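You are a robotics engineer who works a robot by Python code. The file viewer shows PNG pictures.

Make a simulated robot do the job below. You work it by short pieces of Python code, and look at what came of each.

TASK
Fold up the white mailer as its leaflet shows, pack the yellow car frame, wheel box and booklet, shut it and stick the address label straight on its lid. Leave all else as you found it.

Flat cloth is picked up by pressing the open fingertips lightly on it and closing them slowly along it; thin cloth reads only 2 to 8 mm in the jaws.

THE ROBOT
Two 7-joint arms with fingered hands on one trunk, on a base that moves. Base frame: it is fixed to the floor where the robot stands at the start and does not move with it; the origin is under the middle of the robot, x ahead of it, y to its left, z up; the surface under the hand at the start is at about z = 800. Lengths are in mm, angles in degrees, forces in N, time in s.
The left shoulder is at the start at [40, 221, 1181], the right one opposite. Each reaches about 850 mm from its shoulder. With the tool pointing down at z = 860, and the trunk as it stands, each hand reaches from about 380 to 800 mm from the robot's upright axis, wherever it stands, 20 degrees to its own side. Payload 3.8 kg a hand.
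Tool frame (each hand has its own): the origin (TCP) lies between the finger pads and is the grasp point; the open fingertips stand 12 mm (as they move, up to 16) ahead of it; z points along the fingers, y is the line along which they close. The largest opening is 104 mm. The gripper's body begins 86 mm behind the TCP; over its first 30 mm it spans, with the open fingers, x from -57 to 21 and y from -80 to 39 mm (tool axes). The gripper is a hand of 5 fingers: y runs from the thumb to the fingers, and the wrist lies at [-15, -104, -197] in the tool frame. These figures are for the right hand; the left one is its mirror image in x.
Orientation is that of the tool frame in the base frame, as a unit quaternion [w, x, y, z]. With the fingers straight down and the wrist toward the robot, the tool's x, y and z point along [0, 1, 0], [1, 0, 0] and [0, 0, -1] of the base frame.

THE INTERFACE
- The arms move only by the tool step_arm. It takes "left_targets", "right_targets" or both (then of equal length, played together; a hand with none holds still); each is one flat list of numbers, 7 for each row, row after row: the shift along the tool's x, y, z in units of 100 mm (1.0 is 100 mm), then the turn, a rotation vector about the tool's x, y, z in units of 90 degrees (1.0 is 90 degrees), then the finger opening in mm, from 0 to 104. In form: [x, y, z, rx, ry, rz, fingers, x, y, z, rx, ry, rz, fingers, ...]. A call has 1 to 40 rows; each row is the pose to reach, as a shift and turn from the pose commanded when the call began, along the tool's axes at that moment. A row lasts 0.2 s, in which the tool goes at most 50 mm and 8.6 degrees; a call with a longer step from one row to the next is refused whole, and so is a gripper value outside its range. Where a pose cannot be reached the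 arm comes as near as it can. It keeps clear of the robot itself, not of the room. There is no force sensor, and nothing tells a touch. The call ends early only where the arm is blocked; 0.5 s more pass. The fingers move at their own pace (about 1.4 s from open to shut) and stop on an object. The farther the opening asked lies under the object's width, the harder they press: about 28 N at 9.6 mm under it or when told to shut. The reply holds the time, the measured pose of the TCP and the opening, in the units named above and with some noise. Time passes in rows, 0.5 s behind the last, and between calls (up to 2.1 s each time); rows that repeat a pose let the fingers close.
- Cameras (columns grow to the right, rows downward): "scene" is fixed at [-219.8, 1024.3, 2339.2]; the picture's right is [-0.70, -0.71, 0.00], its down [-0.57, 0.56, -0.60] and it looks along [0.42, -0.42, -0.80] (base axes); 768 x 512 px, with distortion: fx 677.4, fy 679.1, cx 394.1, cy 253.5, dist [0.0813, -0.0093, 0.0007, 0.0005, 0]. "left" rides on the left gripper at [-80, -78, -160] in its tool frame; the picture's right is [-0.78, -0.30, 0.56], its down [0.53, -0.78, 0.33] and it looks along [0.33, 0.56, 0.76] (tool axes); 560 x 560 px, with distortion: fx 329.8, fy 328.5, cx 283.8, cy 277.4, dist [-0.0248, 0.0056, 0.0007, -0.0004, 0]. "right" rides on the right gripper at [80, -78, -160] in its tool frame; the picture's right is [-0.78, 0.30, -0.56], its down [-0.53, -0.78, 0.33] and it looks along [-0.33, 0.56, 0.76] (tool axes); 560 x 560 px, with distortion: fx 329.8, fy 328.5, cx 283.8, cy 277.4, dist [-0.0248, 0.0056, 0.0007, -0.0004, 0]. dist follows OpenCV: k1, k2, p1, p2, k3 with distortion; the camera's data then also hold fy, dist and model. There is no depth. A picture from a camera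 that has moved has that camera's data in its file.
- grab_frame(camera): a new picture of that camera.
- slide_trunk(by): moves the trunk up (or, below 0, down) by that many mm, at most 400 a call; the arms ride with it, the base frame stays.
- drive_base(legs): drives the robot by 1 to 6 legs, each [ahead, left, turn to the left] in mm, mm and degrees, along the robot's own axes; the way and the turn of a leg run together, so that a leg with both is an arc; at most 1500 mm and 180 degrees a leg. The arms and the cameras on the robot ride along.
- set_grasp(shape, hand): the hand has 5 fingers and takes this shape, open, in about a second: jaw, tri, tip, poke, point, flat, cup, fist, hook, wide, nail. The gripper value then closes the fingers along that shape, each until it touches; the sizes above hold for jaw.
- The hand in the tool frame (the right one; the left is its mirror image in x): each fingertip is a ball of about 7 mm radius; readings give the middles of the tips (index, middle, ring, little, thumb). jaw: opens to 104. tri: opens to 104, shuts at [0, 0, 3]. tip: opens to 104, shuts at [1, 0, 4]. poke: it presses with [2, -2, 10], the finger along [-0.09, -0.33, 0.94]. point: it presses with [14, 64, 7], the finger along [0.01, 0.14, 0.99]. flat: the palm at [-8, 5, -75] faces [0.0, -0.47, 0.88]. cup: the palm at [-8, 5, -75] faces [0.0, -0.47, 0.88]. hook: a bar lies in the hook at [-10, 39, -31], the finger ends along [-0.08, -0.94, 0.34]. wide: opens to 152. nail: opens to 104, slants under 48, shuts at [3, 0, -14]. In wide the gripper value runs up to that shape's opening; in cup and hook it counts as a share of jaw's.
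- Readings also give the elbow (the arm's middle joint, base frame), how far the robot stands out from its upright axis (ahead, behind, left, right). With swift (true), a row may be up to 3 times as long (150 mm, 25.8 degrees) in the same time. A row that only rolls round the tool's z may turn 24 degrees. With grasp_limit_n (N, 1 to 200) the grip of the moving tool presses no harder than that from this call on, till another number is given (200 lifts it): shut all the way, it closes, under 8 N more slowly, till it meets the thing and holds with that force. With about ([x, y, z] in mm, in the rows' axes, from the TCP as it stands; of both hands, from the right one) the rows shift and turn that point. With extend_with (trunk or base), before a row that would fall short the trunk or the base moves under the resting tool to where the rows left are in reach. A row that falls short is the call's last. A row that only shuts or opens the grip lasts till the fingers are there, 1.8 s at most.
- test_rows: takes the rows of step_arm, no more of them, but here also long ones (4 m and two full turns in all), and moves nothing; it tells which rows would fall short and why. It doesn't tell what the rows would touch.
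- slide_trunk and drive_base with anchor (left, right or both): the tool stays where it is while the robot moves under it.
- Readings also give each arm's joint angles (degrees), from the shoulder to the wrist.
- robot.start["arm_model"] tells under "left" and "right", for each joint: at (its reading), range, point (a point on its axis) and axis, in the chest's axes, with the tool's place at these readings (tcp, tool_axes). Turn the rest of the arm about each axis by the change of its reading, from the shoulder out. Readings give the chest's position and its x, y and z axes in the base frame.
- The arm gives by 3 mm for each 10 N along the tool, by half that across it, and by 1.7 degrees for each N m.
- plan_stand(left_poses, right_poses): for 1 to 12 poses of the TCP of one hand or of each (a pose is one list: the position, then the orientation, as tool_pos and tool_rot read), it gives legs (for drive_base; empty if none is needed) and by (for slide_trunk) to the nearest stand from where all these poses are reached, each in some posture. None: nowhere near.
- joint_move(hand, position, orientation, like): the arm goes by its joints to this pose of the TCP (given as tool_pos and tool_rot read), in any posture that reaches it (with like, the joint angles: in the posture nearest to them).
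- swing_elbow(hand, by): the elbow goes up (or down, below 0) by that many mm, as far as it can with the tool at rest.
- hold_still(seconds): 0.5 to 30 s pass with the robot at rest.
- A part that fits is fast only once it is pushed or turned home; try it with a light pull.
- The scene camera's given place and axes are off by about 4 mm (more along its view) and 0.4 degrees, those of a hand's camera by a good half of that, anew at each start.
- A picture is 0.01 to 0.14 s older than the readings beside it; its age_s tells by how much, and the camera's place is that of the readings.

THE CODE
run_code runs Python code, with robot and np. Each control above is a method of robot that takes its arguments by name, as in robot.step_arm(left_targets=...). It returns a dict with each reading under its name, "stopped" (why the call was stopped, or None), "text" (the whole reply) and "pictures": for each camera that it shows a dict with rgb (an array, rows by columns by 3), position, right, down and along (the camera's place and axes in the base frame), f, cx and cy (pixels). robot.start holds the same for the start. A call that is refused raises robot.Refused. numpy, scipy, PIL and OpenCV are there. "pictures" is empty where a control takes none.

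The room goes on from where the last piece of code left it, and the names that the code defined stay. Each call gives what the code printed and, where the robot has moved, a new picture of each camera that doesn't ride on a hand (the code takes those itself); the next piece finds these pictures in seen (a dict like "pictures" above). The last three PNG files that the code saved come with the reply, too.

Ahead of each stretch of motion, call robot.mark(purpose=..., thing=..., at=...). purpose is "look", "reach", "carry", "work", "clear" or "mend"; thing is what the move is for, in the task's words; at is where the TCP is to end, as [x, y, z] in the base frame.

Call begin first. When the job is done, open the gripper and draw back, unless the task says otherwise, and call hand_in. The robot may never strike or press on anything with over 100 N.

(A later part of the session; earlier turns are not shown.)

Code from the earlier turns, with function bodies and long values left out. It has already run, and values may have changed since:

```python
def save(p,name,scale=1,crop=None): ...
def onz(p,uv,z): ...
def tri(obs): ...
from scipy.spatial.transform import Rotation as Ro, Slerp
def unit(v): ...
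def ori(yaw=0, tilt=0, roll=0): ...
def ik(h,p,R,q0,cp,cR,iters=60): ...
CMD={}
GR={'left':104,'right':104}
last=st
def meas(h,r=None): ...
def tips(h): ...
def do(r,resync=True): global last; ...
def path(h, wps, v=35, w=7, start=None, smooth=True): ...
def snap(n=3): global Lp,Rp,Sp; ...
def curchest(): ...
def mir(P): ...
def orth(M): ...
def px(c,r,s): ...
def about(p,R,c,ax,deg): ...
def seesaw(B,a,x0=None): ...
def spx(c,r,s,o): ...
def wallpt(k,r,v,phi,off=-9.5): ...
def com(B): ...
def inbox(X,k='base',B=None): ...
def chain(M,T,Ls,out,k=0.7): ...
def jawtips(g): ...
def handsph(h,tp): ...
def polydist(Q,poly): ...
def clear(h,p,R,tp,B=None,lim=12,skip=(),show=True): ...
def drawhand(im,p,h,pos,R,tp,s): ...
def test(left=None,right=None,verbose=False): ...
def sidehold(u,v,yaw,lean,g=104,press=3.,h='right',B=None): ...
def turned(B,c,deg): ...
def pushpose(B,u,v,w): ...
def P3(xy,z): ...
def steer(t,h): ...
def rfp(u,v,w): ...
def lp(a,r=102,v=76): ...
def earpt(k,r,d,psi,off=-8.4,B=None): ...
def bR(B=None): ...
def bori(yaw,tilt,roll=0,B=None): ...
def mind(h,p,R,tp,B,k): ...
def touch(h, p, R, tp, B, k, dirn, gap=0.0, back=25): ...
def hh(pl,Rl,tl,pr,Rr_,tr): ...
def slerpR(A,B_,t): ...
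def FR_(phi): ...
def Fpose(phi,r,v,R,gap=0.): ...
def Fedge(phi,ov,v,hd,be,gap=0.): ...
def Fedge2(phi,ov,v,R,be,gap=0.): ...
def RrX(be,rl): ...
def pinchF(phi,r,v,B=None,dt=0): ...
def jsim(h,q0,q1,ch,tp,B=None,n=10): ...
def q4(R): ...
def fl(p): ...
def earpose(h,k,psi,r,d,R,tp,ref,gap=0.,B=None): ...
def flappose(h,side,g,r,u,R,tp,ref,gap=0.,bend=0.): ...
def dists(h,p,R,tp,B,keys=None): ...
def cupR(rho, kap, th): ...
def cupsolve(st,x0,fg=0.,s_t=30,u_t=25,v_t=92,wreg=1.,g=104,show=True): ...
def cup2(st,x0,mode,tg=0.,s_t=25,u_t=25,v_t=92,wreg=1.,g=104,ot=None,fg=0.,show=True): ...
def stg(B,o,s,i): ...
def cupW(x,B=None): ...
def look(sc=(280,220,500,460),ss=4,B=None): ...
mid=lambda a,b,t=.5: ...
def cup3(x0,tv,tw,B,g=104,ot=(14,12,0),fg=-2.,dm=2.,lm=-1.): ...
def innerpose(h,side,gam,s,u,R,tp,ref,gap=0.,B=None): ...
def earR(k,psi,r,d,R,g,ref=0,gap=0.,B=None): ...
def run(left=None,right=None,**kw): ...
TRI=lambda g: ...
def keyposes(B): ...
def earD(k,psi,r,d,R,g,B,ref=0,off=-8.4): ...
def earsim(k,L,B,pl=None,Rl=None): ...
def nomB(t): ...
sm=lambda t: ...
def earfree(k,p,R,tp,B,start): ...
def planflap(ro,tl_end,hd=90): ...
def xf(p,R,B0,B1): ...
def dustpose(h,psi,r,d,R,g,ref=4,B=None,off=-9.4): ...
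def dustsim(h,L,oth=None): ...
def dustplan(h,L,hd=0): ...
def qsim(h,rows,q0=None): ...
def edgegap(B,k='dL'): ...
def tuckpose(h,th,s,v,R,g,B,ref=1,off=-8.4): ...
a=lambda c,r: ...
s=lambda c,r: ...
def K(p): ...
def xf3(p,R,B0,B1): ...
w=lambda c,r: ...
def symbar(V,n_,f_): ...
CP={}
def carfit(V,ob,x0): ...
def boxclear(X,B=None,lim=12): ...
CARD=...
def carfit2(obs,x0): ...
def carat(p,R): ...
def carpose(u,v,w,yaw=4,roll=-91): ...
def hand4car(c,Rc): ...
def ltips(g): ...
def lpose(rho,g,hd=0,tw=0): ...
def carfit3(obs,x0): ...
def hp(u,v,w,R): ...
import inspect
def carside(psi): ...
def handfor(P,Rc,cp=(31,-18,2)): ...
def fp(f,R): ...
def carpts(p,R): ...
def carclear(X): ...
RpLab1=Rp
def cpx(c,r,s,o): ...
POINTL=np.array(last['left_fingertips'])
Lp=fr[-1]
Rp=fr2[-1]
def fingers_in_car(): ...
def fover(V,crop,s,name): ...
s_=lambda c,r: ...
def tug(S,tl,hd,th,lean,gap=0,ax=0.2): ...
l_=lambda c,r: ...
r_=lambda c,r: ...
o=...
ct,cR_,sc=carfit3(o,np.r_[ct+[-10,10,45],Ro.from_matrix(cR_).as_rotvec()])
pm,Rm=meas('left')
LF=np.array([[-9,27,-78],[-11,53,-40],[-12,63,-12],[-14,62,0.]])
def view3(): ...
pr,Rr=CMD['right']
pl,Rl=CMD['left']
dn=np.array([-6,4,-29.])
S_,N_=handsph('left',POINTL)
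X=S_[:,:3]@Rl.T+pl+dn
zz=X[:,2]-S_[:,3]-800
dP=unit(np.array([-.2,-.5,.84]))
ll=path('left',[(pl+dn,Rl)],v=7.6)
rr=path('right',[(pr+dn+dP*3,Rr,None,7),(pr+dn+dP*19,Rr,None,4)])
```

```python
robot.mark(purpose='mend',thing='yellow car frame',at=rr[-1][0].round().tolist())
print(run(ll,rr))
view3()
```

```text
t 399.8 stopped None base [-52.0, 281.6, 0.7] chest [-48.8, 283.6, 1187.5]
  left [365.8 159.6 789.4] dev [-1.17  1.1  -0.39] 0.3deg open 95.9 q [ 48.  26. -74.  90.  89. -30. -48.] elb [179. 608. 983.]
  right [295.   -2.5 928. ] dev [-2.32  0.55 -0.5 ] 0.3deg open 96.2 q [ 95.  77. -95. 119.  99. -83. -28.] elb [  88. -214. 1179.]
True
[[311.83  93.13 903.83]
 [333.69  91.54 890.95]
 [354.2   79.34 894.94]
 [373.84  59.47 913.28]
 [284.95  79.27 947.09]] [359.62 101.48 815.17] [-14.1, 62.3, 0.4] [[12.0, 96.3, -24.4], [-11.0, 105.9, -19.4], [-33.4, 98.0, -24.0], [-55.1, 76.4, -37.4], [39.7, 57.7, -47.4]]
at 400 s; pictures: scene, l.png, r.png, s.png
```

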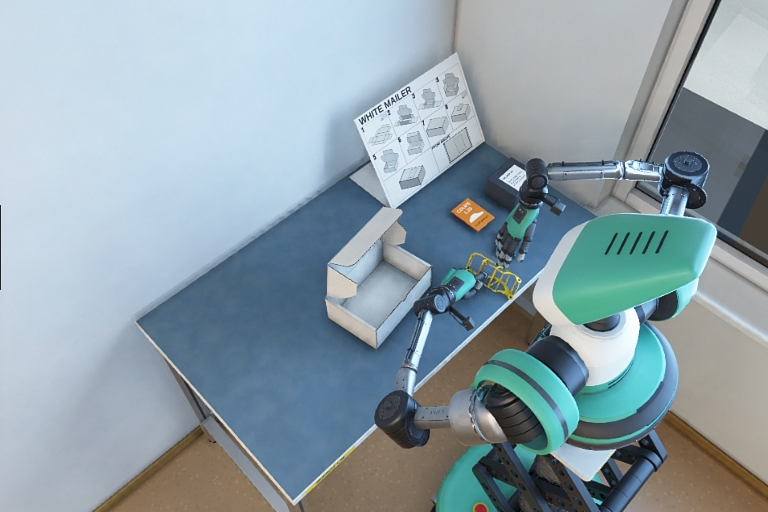

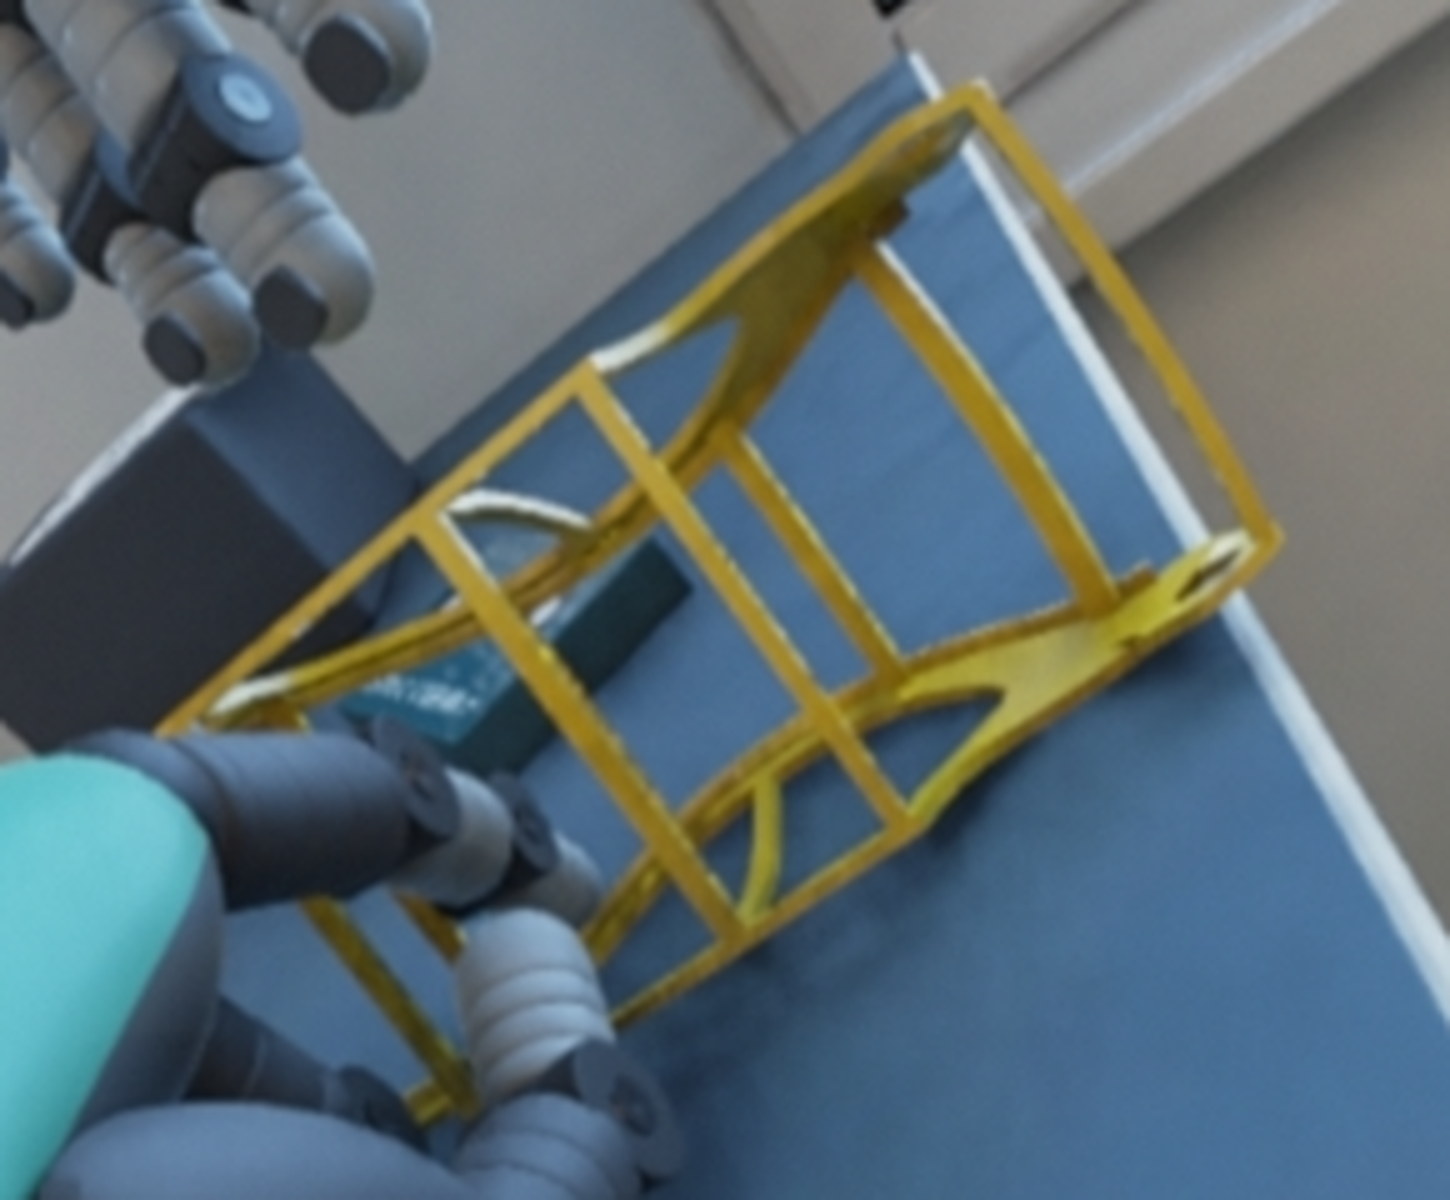

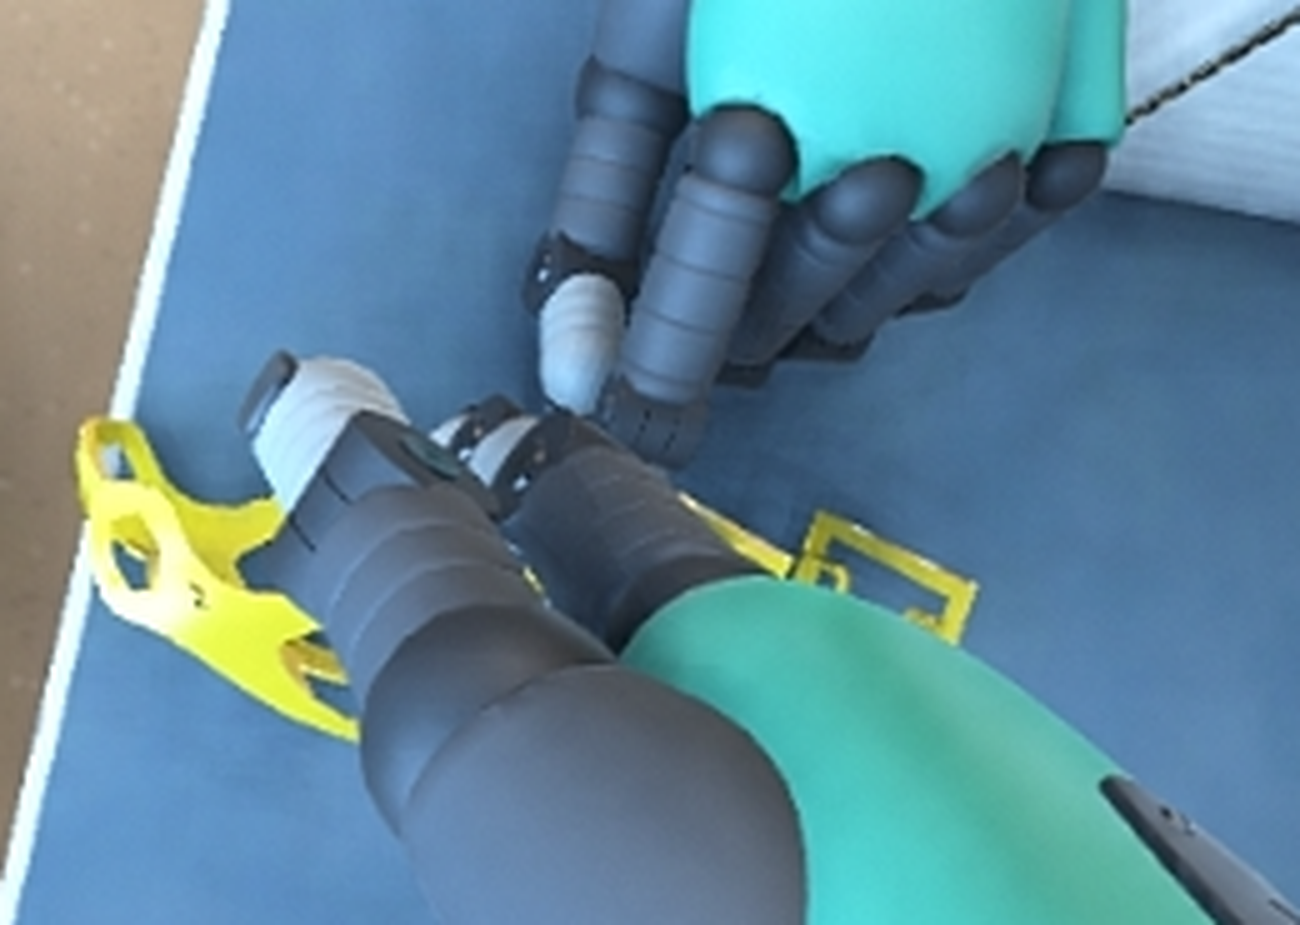

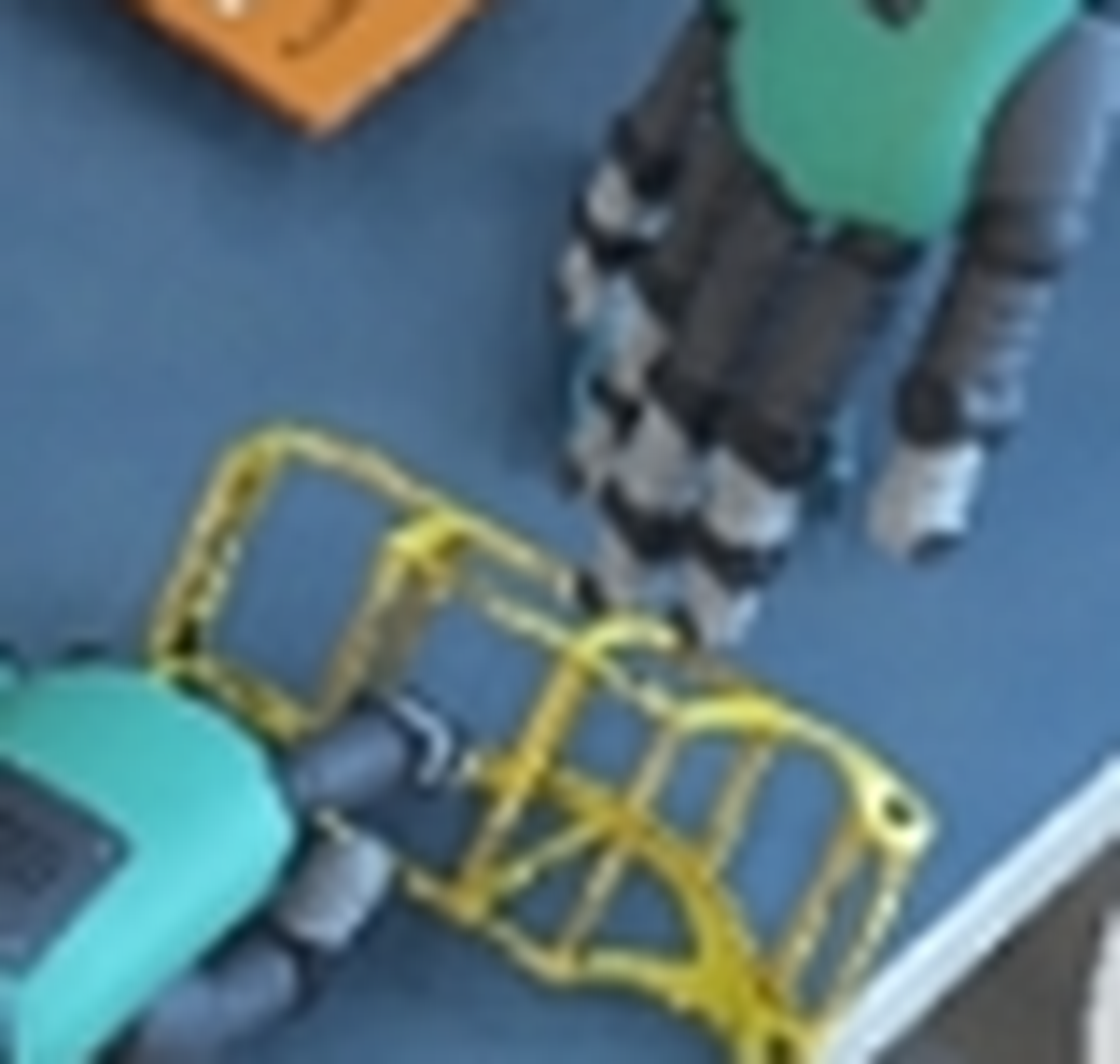

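```python
l_=lambda c,r:cpx(c,r,5,(170,70))
o=[(Lp,k,l_(*c)) for k,c in dict(sillRF=(588,378),BbotF=(425,522),sillR=(910,825),Bbot=(742,935),sillF=(462,1105),bootF=(865,255),bootN=(1100,605),rrF=(725,435),rrN=(897,680),Btop=(765,782),BtopF=(590,535)).items()]
o+=[(Rp,'noseF',r_(968,588)),(Rp,'noseN',r_(822,520))]+[(Sp,k,s_(*c)) for k,c in dict(sillRF=(680,715),BbotF=(578,655),sillFF=(400,545),sillR=(562,970),Bbot=(468,910)).items()]
ct,cR_,sc=carfit3(o,np.r_[[335,95,835],Ro.from_matrix(cR_).as_rotvec()])
print(ct,cR_)
for k in CP: print(k,(cR_@(CP[k]*sc)+ct).round(1),end='; ')
pm,Rm=meas('left')
print('\nleft finger in car',((LF@Rm.T+pm-ct)@cR_).round(),(tips('left')[4]-ct)@cR_)
snap(3);save(Sp,'s.png',6,(420,210,560,320))
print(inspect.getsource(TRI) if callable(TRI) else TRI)
```

```text
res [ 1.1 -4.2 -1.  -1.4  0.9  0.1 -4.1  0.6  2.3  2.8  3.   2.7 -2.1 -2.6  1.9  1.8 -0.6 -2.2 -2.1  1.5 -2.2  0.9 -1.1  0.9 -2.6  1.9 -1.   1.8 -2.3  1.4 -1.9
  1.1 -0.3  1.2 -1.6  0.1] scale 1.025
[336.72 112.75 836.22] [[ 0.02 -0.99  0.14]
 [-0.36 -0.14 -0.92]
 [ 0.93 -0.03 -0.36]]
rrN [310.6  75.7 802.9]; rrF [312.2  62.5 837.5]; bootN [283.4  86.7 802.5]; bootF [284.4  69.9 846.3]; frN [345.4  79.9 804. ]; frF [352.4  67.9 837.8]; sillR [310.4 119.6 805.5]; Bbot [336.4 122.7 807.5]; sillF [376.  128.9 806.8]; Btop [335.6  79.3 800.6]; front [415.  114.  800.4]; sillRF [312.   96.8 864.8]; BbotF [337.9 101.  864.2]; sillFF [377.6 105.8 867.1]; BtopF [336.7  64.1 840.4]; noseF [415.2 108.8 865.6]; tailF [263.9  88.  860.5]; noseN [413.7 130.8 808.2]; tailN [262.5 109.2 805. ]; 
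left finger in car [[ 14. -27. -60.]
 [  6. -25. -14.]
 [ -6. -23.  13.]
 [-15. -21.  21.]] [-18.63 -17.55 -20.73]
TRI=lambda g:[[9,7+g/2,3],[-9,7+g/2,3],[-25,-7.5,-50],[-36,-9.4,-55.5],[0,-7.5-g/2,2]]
at 401 s; pictures: s.png
```

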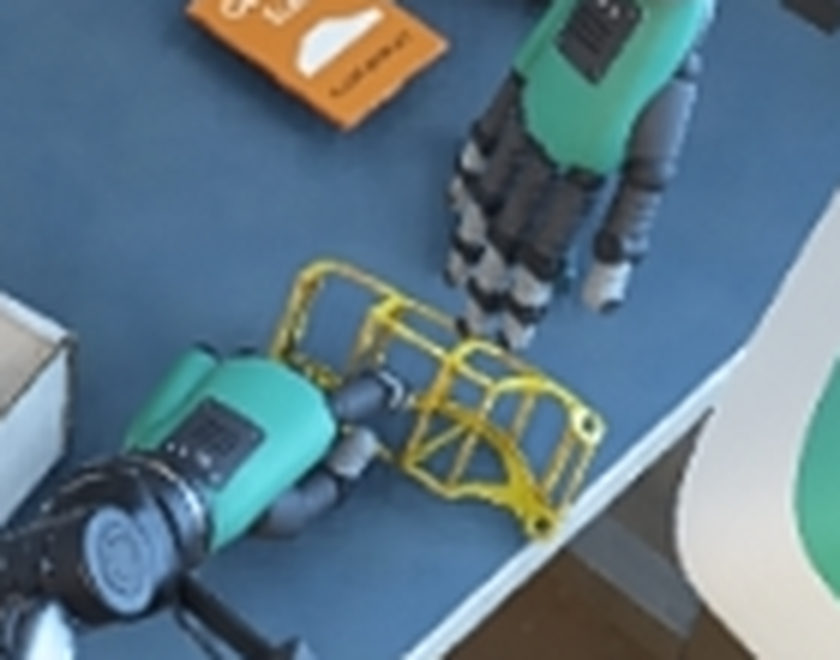

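```python
pl,Rl=CMD['left'];pr,Rr=CMD['right']
dOut=unit(-cR_[:,2]+0.35*cR_[:,0])
hd=np.degrees(np.arctan2(cR_[1,2],cR_[0,2]));print(hd,dOut)
RlG=ori(hd,15,0)
PG=cR_@[31,12.5,1]+ct;print(PG)
hovL=PG+[0,12,62]
ll=path('left',[(pl+dOut*42,Rl,None,14),(pl+dOut*42+[-12,14,45],slerpR(Rl,RlG,.5)),(hovL,RlG)],v=28,w=5)
RrW=ori(125,8,-10);hovR=np.array([405,-55,935.])
rr=path('right',[(pr+dP*25+[10,-10,0],Rr),(hovR,RrW)],v=25,w=6)
tR=np.array(last['right_fingertips'])
CARW=CARD@cR_.T+ct
def cardist(h,p,R,tp):
    S_,N_=handsph(h,tp);X=S_[:,:3]@R.T+p;D=np.linalg.norm(X[:,None]-CARW[None],axis=2)-S_[:,3:4];i=np.unravel_index(D.argmin(),D.shape)[0];return round(float(D.min())),str(N_[i])
for i in range(max(len(ll),len(rr))):
    x=ll[min(i,len(ll)-1)];y=rr[min(i,len(rr)-1)]
    print(x[0].round(),cardist('left',x[0],x[1],POINTL),clear('left',x[0],x[1],POINTL,lim=25,show=False),cardist('right',y[0],y[1],tR),hh(x[0],x[1],POINTL,y[0],y[1],tR))
print(qsim('left',ll),qsim('right',rr));test(ll,rr)
r=ik('right',hovR,RrW,qsim('right',rr)[1],*curchest());print(r[3][3])
r=ik('right',np.array([392,-27,812.]),RrW,r[0],*curchest());print(r[0],r[3][3])
```

```text
-81.43031395331805 [-0.12  0.75  0.65]
[325.24  99.   864.45]
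[365. 169. 799.] (12, 'index3') {'table': ('index3', 14)} (44, 'middle3') (81, 'index1', 'middle3')
[364. 179. 808.] (15, 'index3') {'table': ('index3', 23)} (53, 'middle3') (90, 'index2', 'middle3')
[362. 190. 817.] (24, 'index3') {} (57, 'middle3') (94, 'index2', 'middle3')
[355. 198. 841.] (30, 'index3') {} (62, 'middle3') (87, 'index2', 'middle3')
[349. 200. 865.] (35, 'index3') {} (67, 'middle3') (78, 'index3', 'middle3')
[343. 178. 880.] (28, 'index3') {} (73, 'middle3') (55, 'index3', 'middle3')
[337. 155. 896.] (38, 'index3') {} (79, 'middle3') (32, 'index2', 'middle3')
[331. 133. 911.] (58, 'index3') {} (85, 'middle3') (11, 'index2', 'middle3')
[325. 111. 926.] (81, 'index3') {} (92, 'middle3') (-7, 'index2', 'middle3')
[325. 111. 926.] (81, 'index3') {} (99, 'middle3') (-1, 'index2', 'middle3')
[325. 111. 926.] (81, 'index3') {} (105, 'middle3') (6, 'index2', 'middle3')
[325. 111. 926.] (81, 'index3') {} (113, 'middle3') (15, 'index2', 'middle3')
[325. 111. 926.] (81, 'index3') {} (120, 'middle3') (24, 'index3', 'middle3')
('emax 0 mmin 35 dq 10', array([ 65.,  20., -76., 107.,  64., -49.,  -2.])) ('emax 0 mmin 15 dq 8', array([  75.,   65.,  -72.,   73.,  126., -100., -119.]))
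left 9 rows: every row is in reach
right 13 rows: every row is in reach
[ 138.56 -188.3  1140.44]
[  58.28   59.1   -66.86   70.87  119.49  -89.52 -125.18] [ 139.22 -172.44 1086.67]
at 401 s; pictures: scene
```

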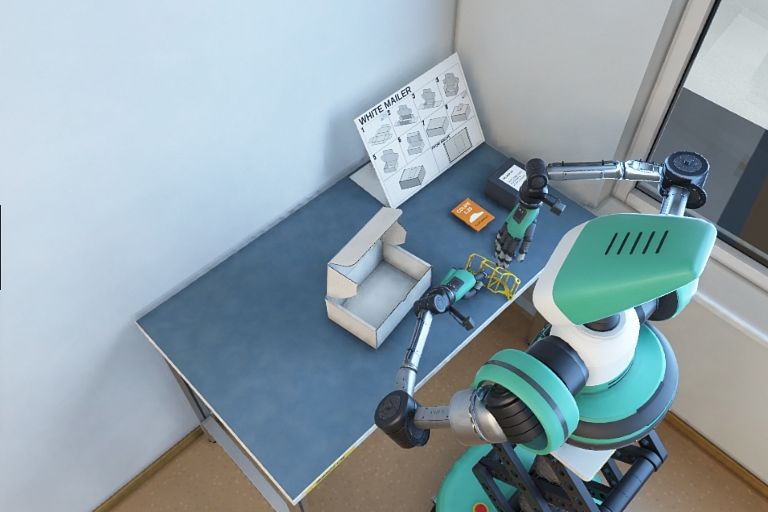

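```python
hovL=PG+[2,45,55]
ll=path('left',[(pl+dOut*42,Rl,None,14),(pl+dOut*42+[-12,4,45],slerpR(Rl,RlG,.5)),(hovL,RlG)],v=26,w=5)
hovR=np.array([420,-70,925.])
rr=path('right',[(pr+dP*25+[10,-14,0],Rr),(hovR,RrW)],v=28,w=7)
print(min(hh(*ll[min(i,len(ll)-1)][:2],POINTL,*rr[min(i,len(rr)-1)][:2],tR) for i in range(14)),min(cardist('left',x[0],x[1],POINTL) for x in ll),len(ll),len(rr))
print(qsim('right',rr));ok=test(ll,rr)
robot.mark(purpose='clear',thing='yellow car frame',at=hovL.round().tolist())
if ok: print(run(ll,rr))
snap(4)
save(Lp,'l.png',2);save(Rp,'r.png',2);save(Sp,'s.png',6,(420,190,580,320))
```

```text
(32, 'index3', 'middle3') (12, 'index3') 8 11
('emax 0 mmin 13 dq 9', array([  77.,   61.,  -74.,   65.,  125., -102., -123.]))
left 8 rows: every row is in reach
right 11 rows: every row is in reach
t 403.9 stopped None base [-52.0, 281.6, 0.7] chest [-49.5, 282.4, 1185.9]
  left [325.4 141.9 918.5] dev [-1.84 -2.1  -0.95] 0.0deg open 95.9 q [ 64.  26. -75. 111.  66. -47.  -4.] elb [ 227.  606. 1044.]
  right [420.2 -69.9 925.1] dev [0.2 0.1 0.1] 0.4deg open 96.2 q [  88.   62.  -91.   65.  133.  -99. -126.] elb [ 159. -177. 1157.]
True
at 404 s; pictures: scene, l.png, r.png, s.png
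```

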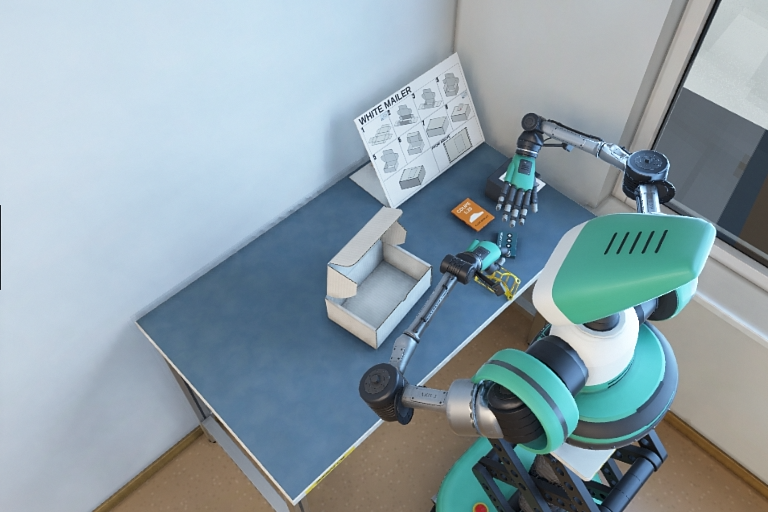

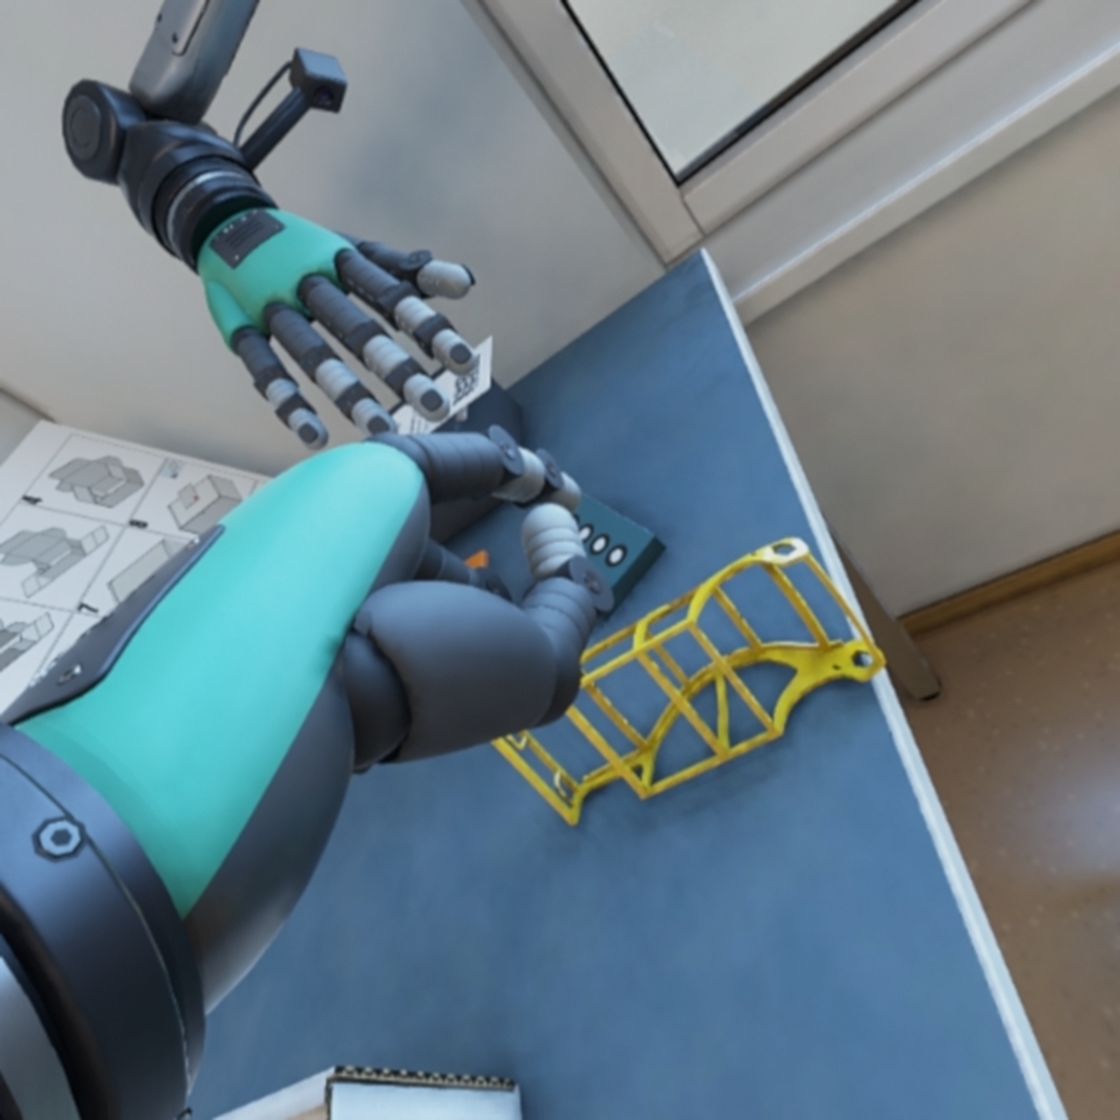

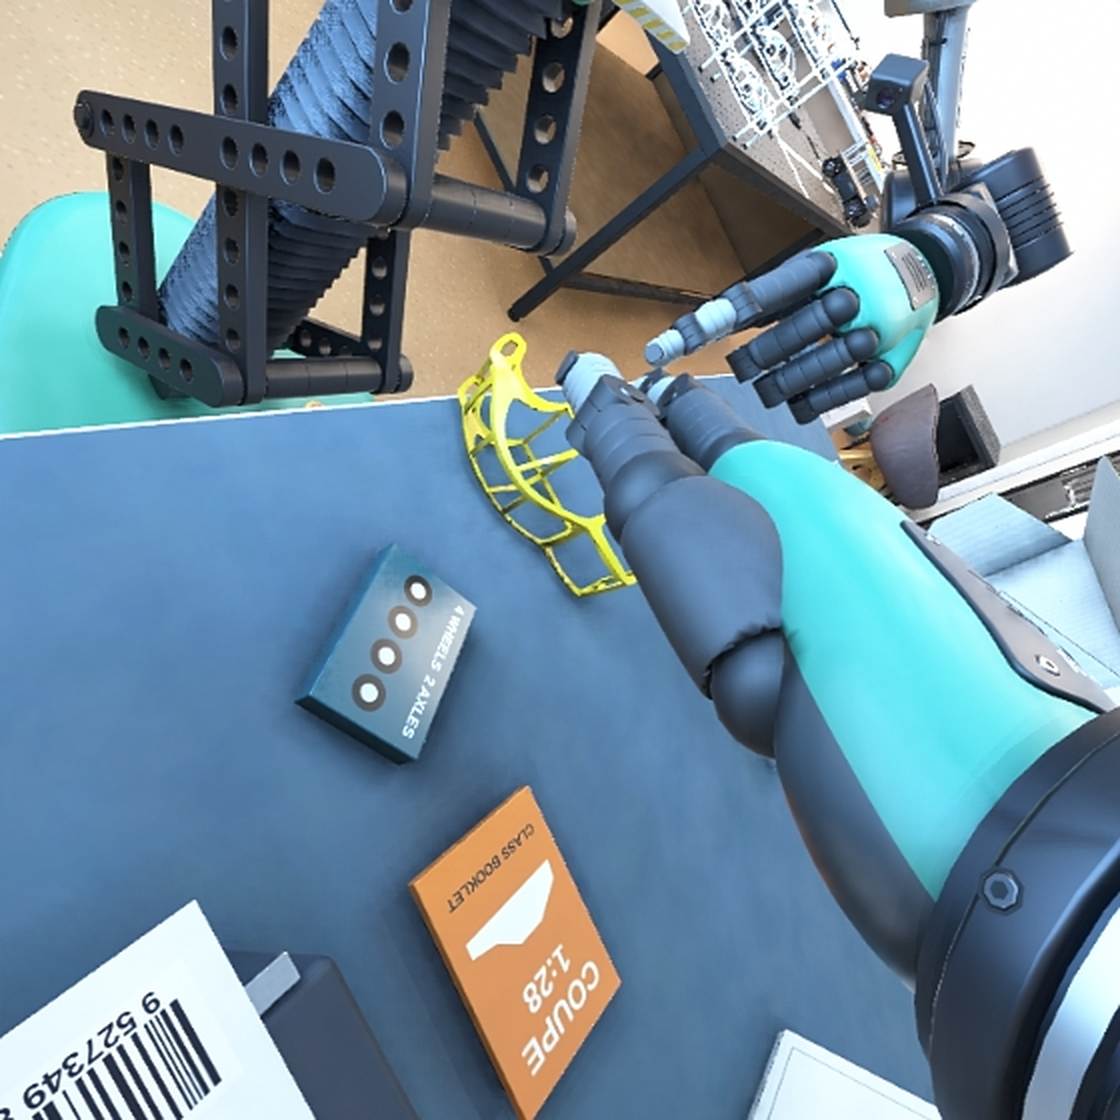

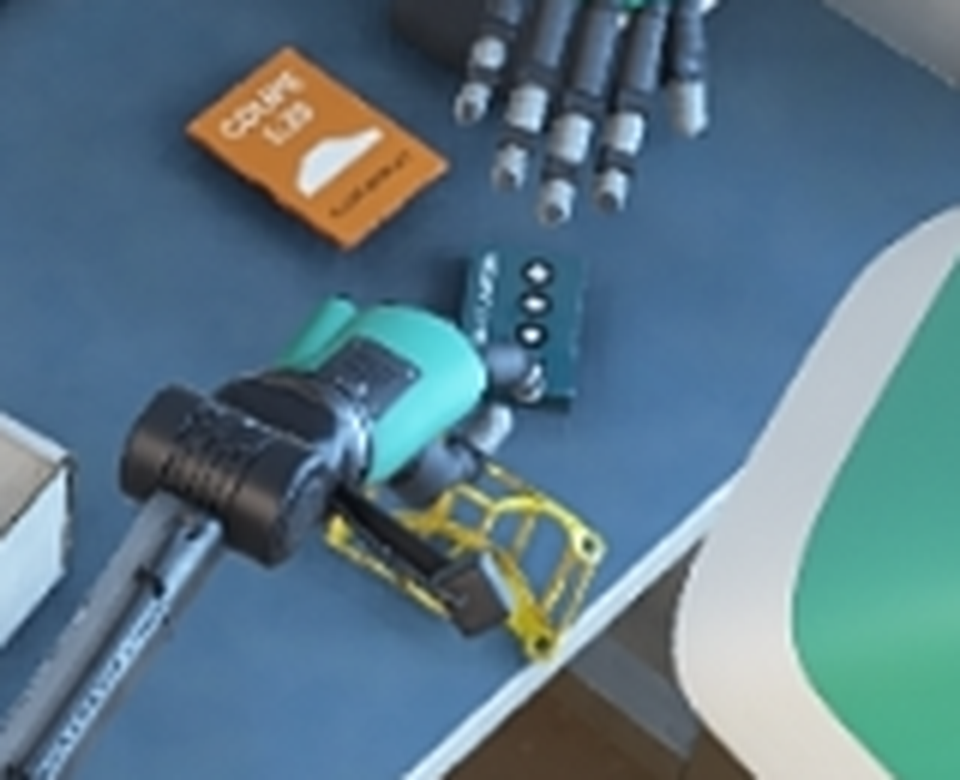

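```python
RpLab2=Rp;LpLab2=Lp;SpLab2=Sp
save(RpLab1,'a.png',5,(290,410,500,560))
save(Rp,'b.png',5,(0,420,240,560))
save(Lp,'c.png',10,(180,150,290,290))
```

```text
at 404 s; pictures: a.png, b.png, c.png
```

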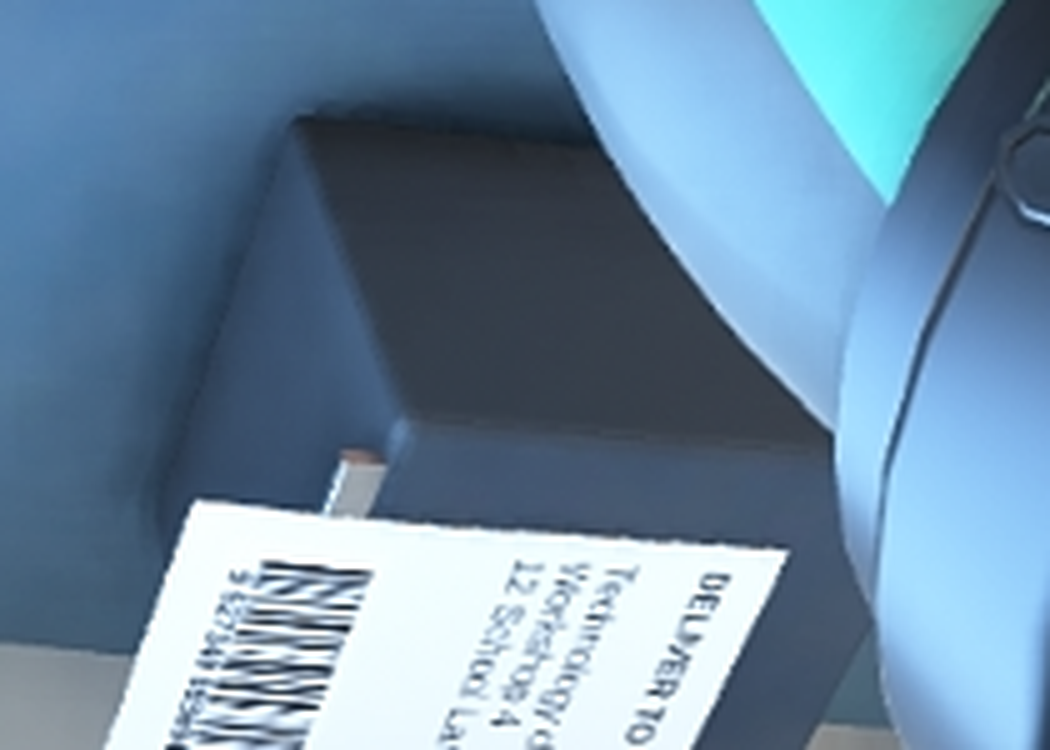

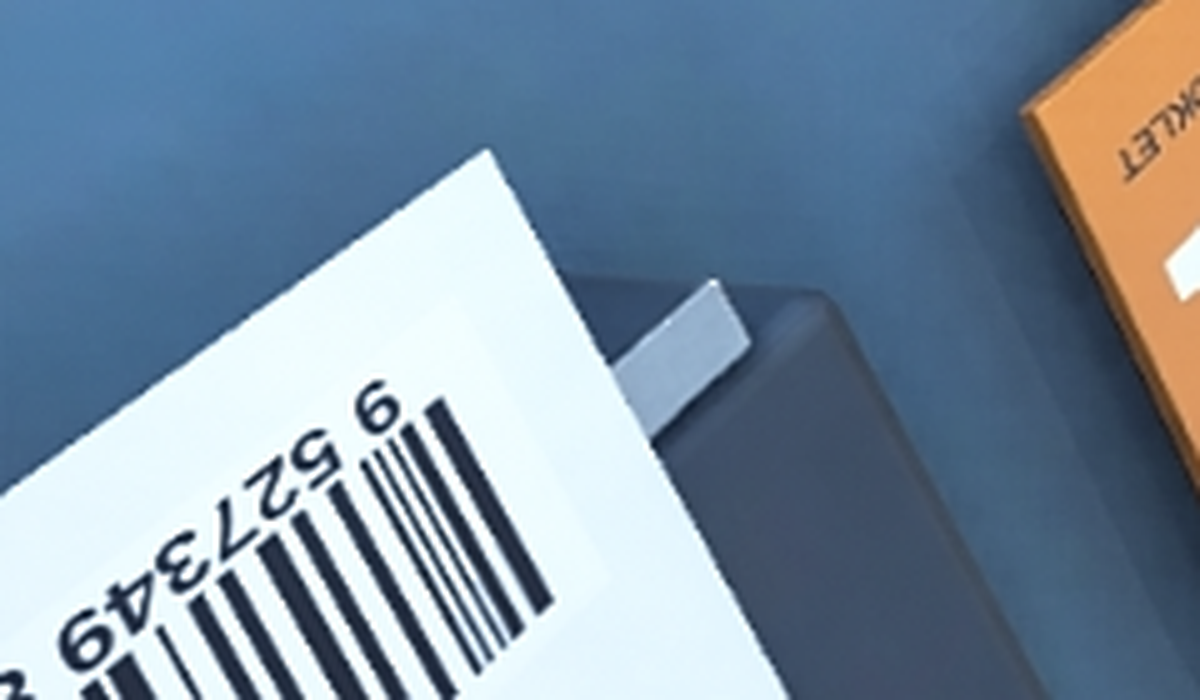

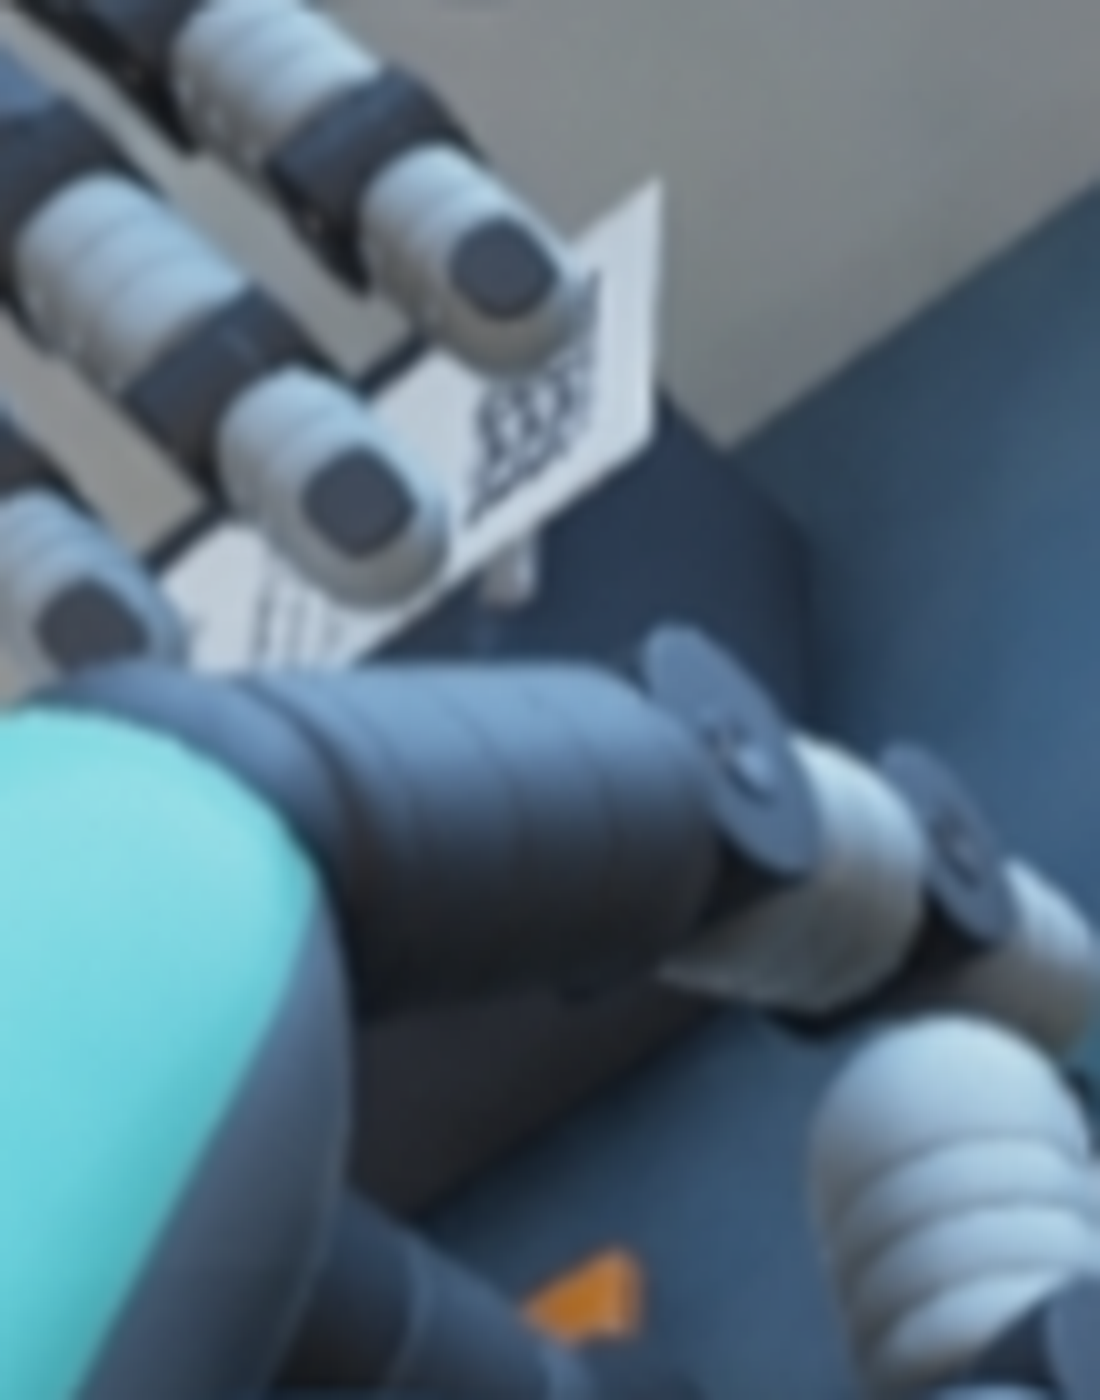

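```python
a_=lambda c,r:cpx(c,r,5,(290,410));b_=lambda c,r:cpx(c,r,5,(0,420));c_=lambda c,r:cpx(c,r,10,(180,150))
X1,e=tri([(RpLab1,a_(196,500)),(Rp,b_(487,148)),(Lp,c_(654,432))]);print('label near +y corner',X1,e)
X2,e=tri([(RpLab1,a_(345,460)),(Rp,b_(713,281)),(Lp,c_(533,590))]);print('bar end',X2,e)
X3,e=tri([(RpLab1,a_(402,428)),(Rp,b_(812,305))]);print('disp top corner',X3,e)
print('disp bottom corner',onz(RpLab1,a_(295,118),800),onz(Lp,c_(805,535),800))
for z in (X1[2],X1[2]-8,X1[2]-16): print(z,'far +y',onz(RpLab1,a_(790,551),z),'near -y',onz(Lp,c_(660,178),z))
print(tips('right'))
save(Sp,'s.png',10,(470,140,570,220))
```

```text
label near +y corner [ 427.85 -159.57  875.66] [2.0, 0.5, 2.2]
bar end [ 452.13 -146.72  874.1 ] [2.6, 0.8, 2.7]
disp top corner [ 460.55 -139.18  876.08] [0.1, 0.1]
disp bottom corner [[ 464.21 -142.28  800.  ]] [[ 465.63 -253.82  800.  ]]
875.6599434461872 far +y [[ 547.11 -157.79  875.66]] near -y [[ 428.97 -231.84  875.66]]
867.6599434461872 far +y [[ 556.82 -167.55  867.66]] near -y [[ 437.97 -253.47  867.66]]
859.6599434461872 far +y [[ 566.54 -177.3   859.66]] near -y [[ 446.97 -275.11  859.66]]
[[352.35  -5.48 960.59]
 [365.49  16.28 961.03]
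 [388.48  20.7  968.45]
 [417.42  13.97 981.93]
 [351.55 -56.84 972.73]]
at 404 s; pictures: s.png
```

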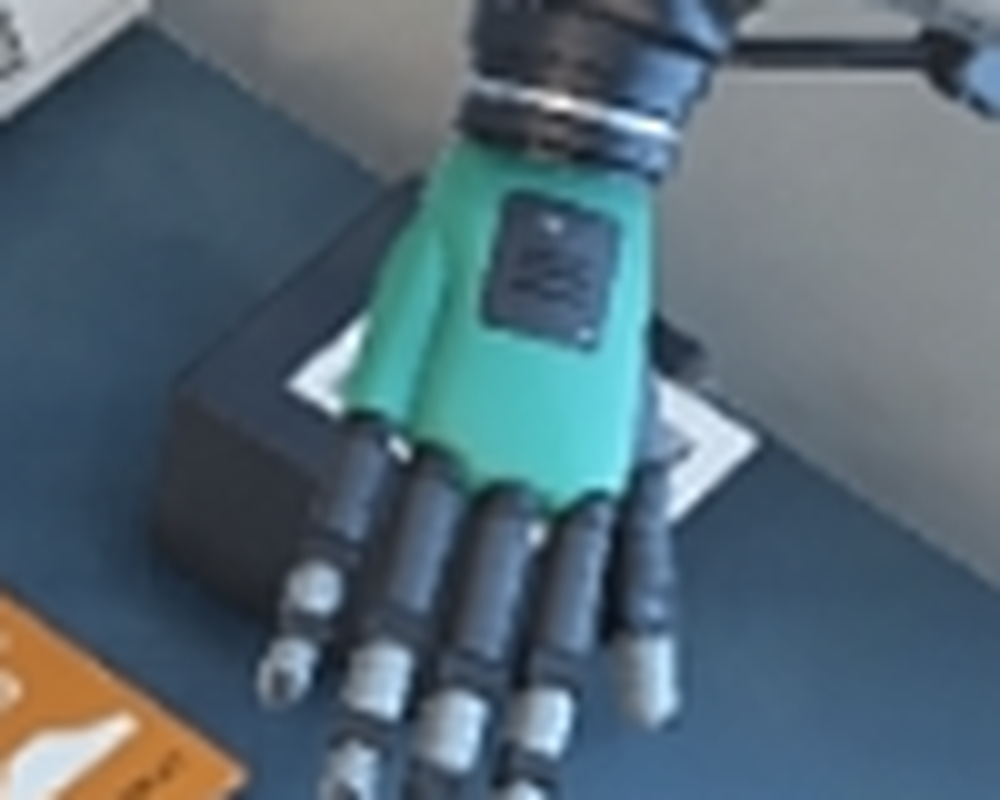

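```python
LAB=dict(nearL=np.array([427.9,-159.5,875.7]),farL=np.array([547.1,-157.8,875.7]),nearR=np.array([429,-232,875.7]))
robot.mark(purpose='reach',thing='yellow car frame',at=PG.round().tolist())
do(robot.set_grasp(shape='tri',hand='right'),False);GR['right']=104
do(robot.set_grasp(shape='tip',hand='left'),False);GR['left']=104
print(last['left_fingertips'],last['right_fingertips'],last['left_opening'])
snap(1);snap(4)
save(Lp,'l.png',4,(200,200,480,440));save(Rp,'r.png',5,(200,130,400,330))
```

```text
[[-1.9, 57.8, 2.7], [8.6, -4.1, -48.0], [25.5, -8.8, -56.8], [36.7, -8.7, -63.1], [-0.8, -56.0, 3.3]] [[8.1, 58.4, 3.0], [-9.4, 60.0, 3.5], [-25.2, -6.8, -55.6], [-35.8, -7.4, -61.2], [1.7, -59.0, 1.8]] 98.8
at 406 s; pictures: scene, l.png, r.png
```

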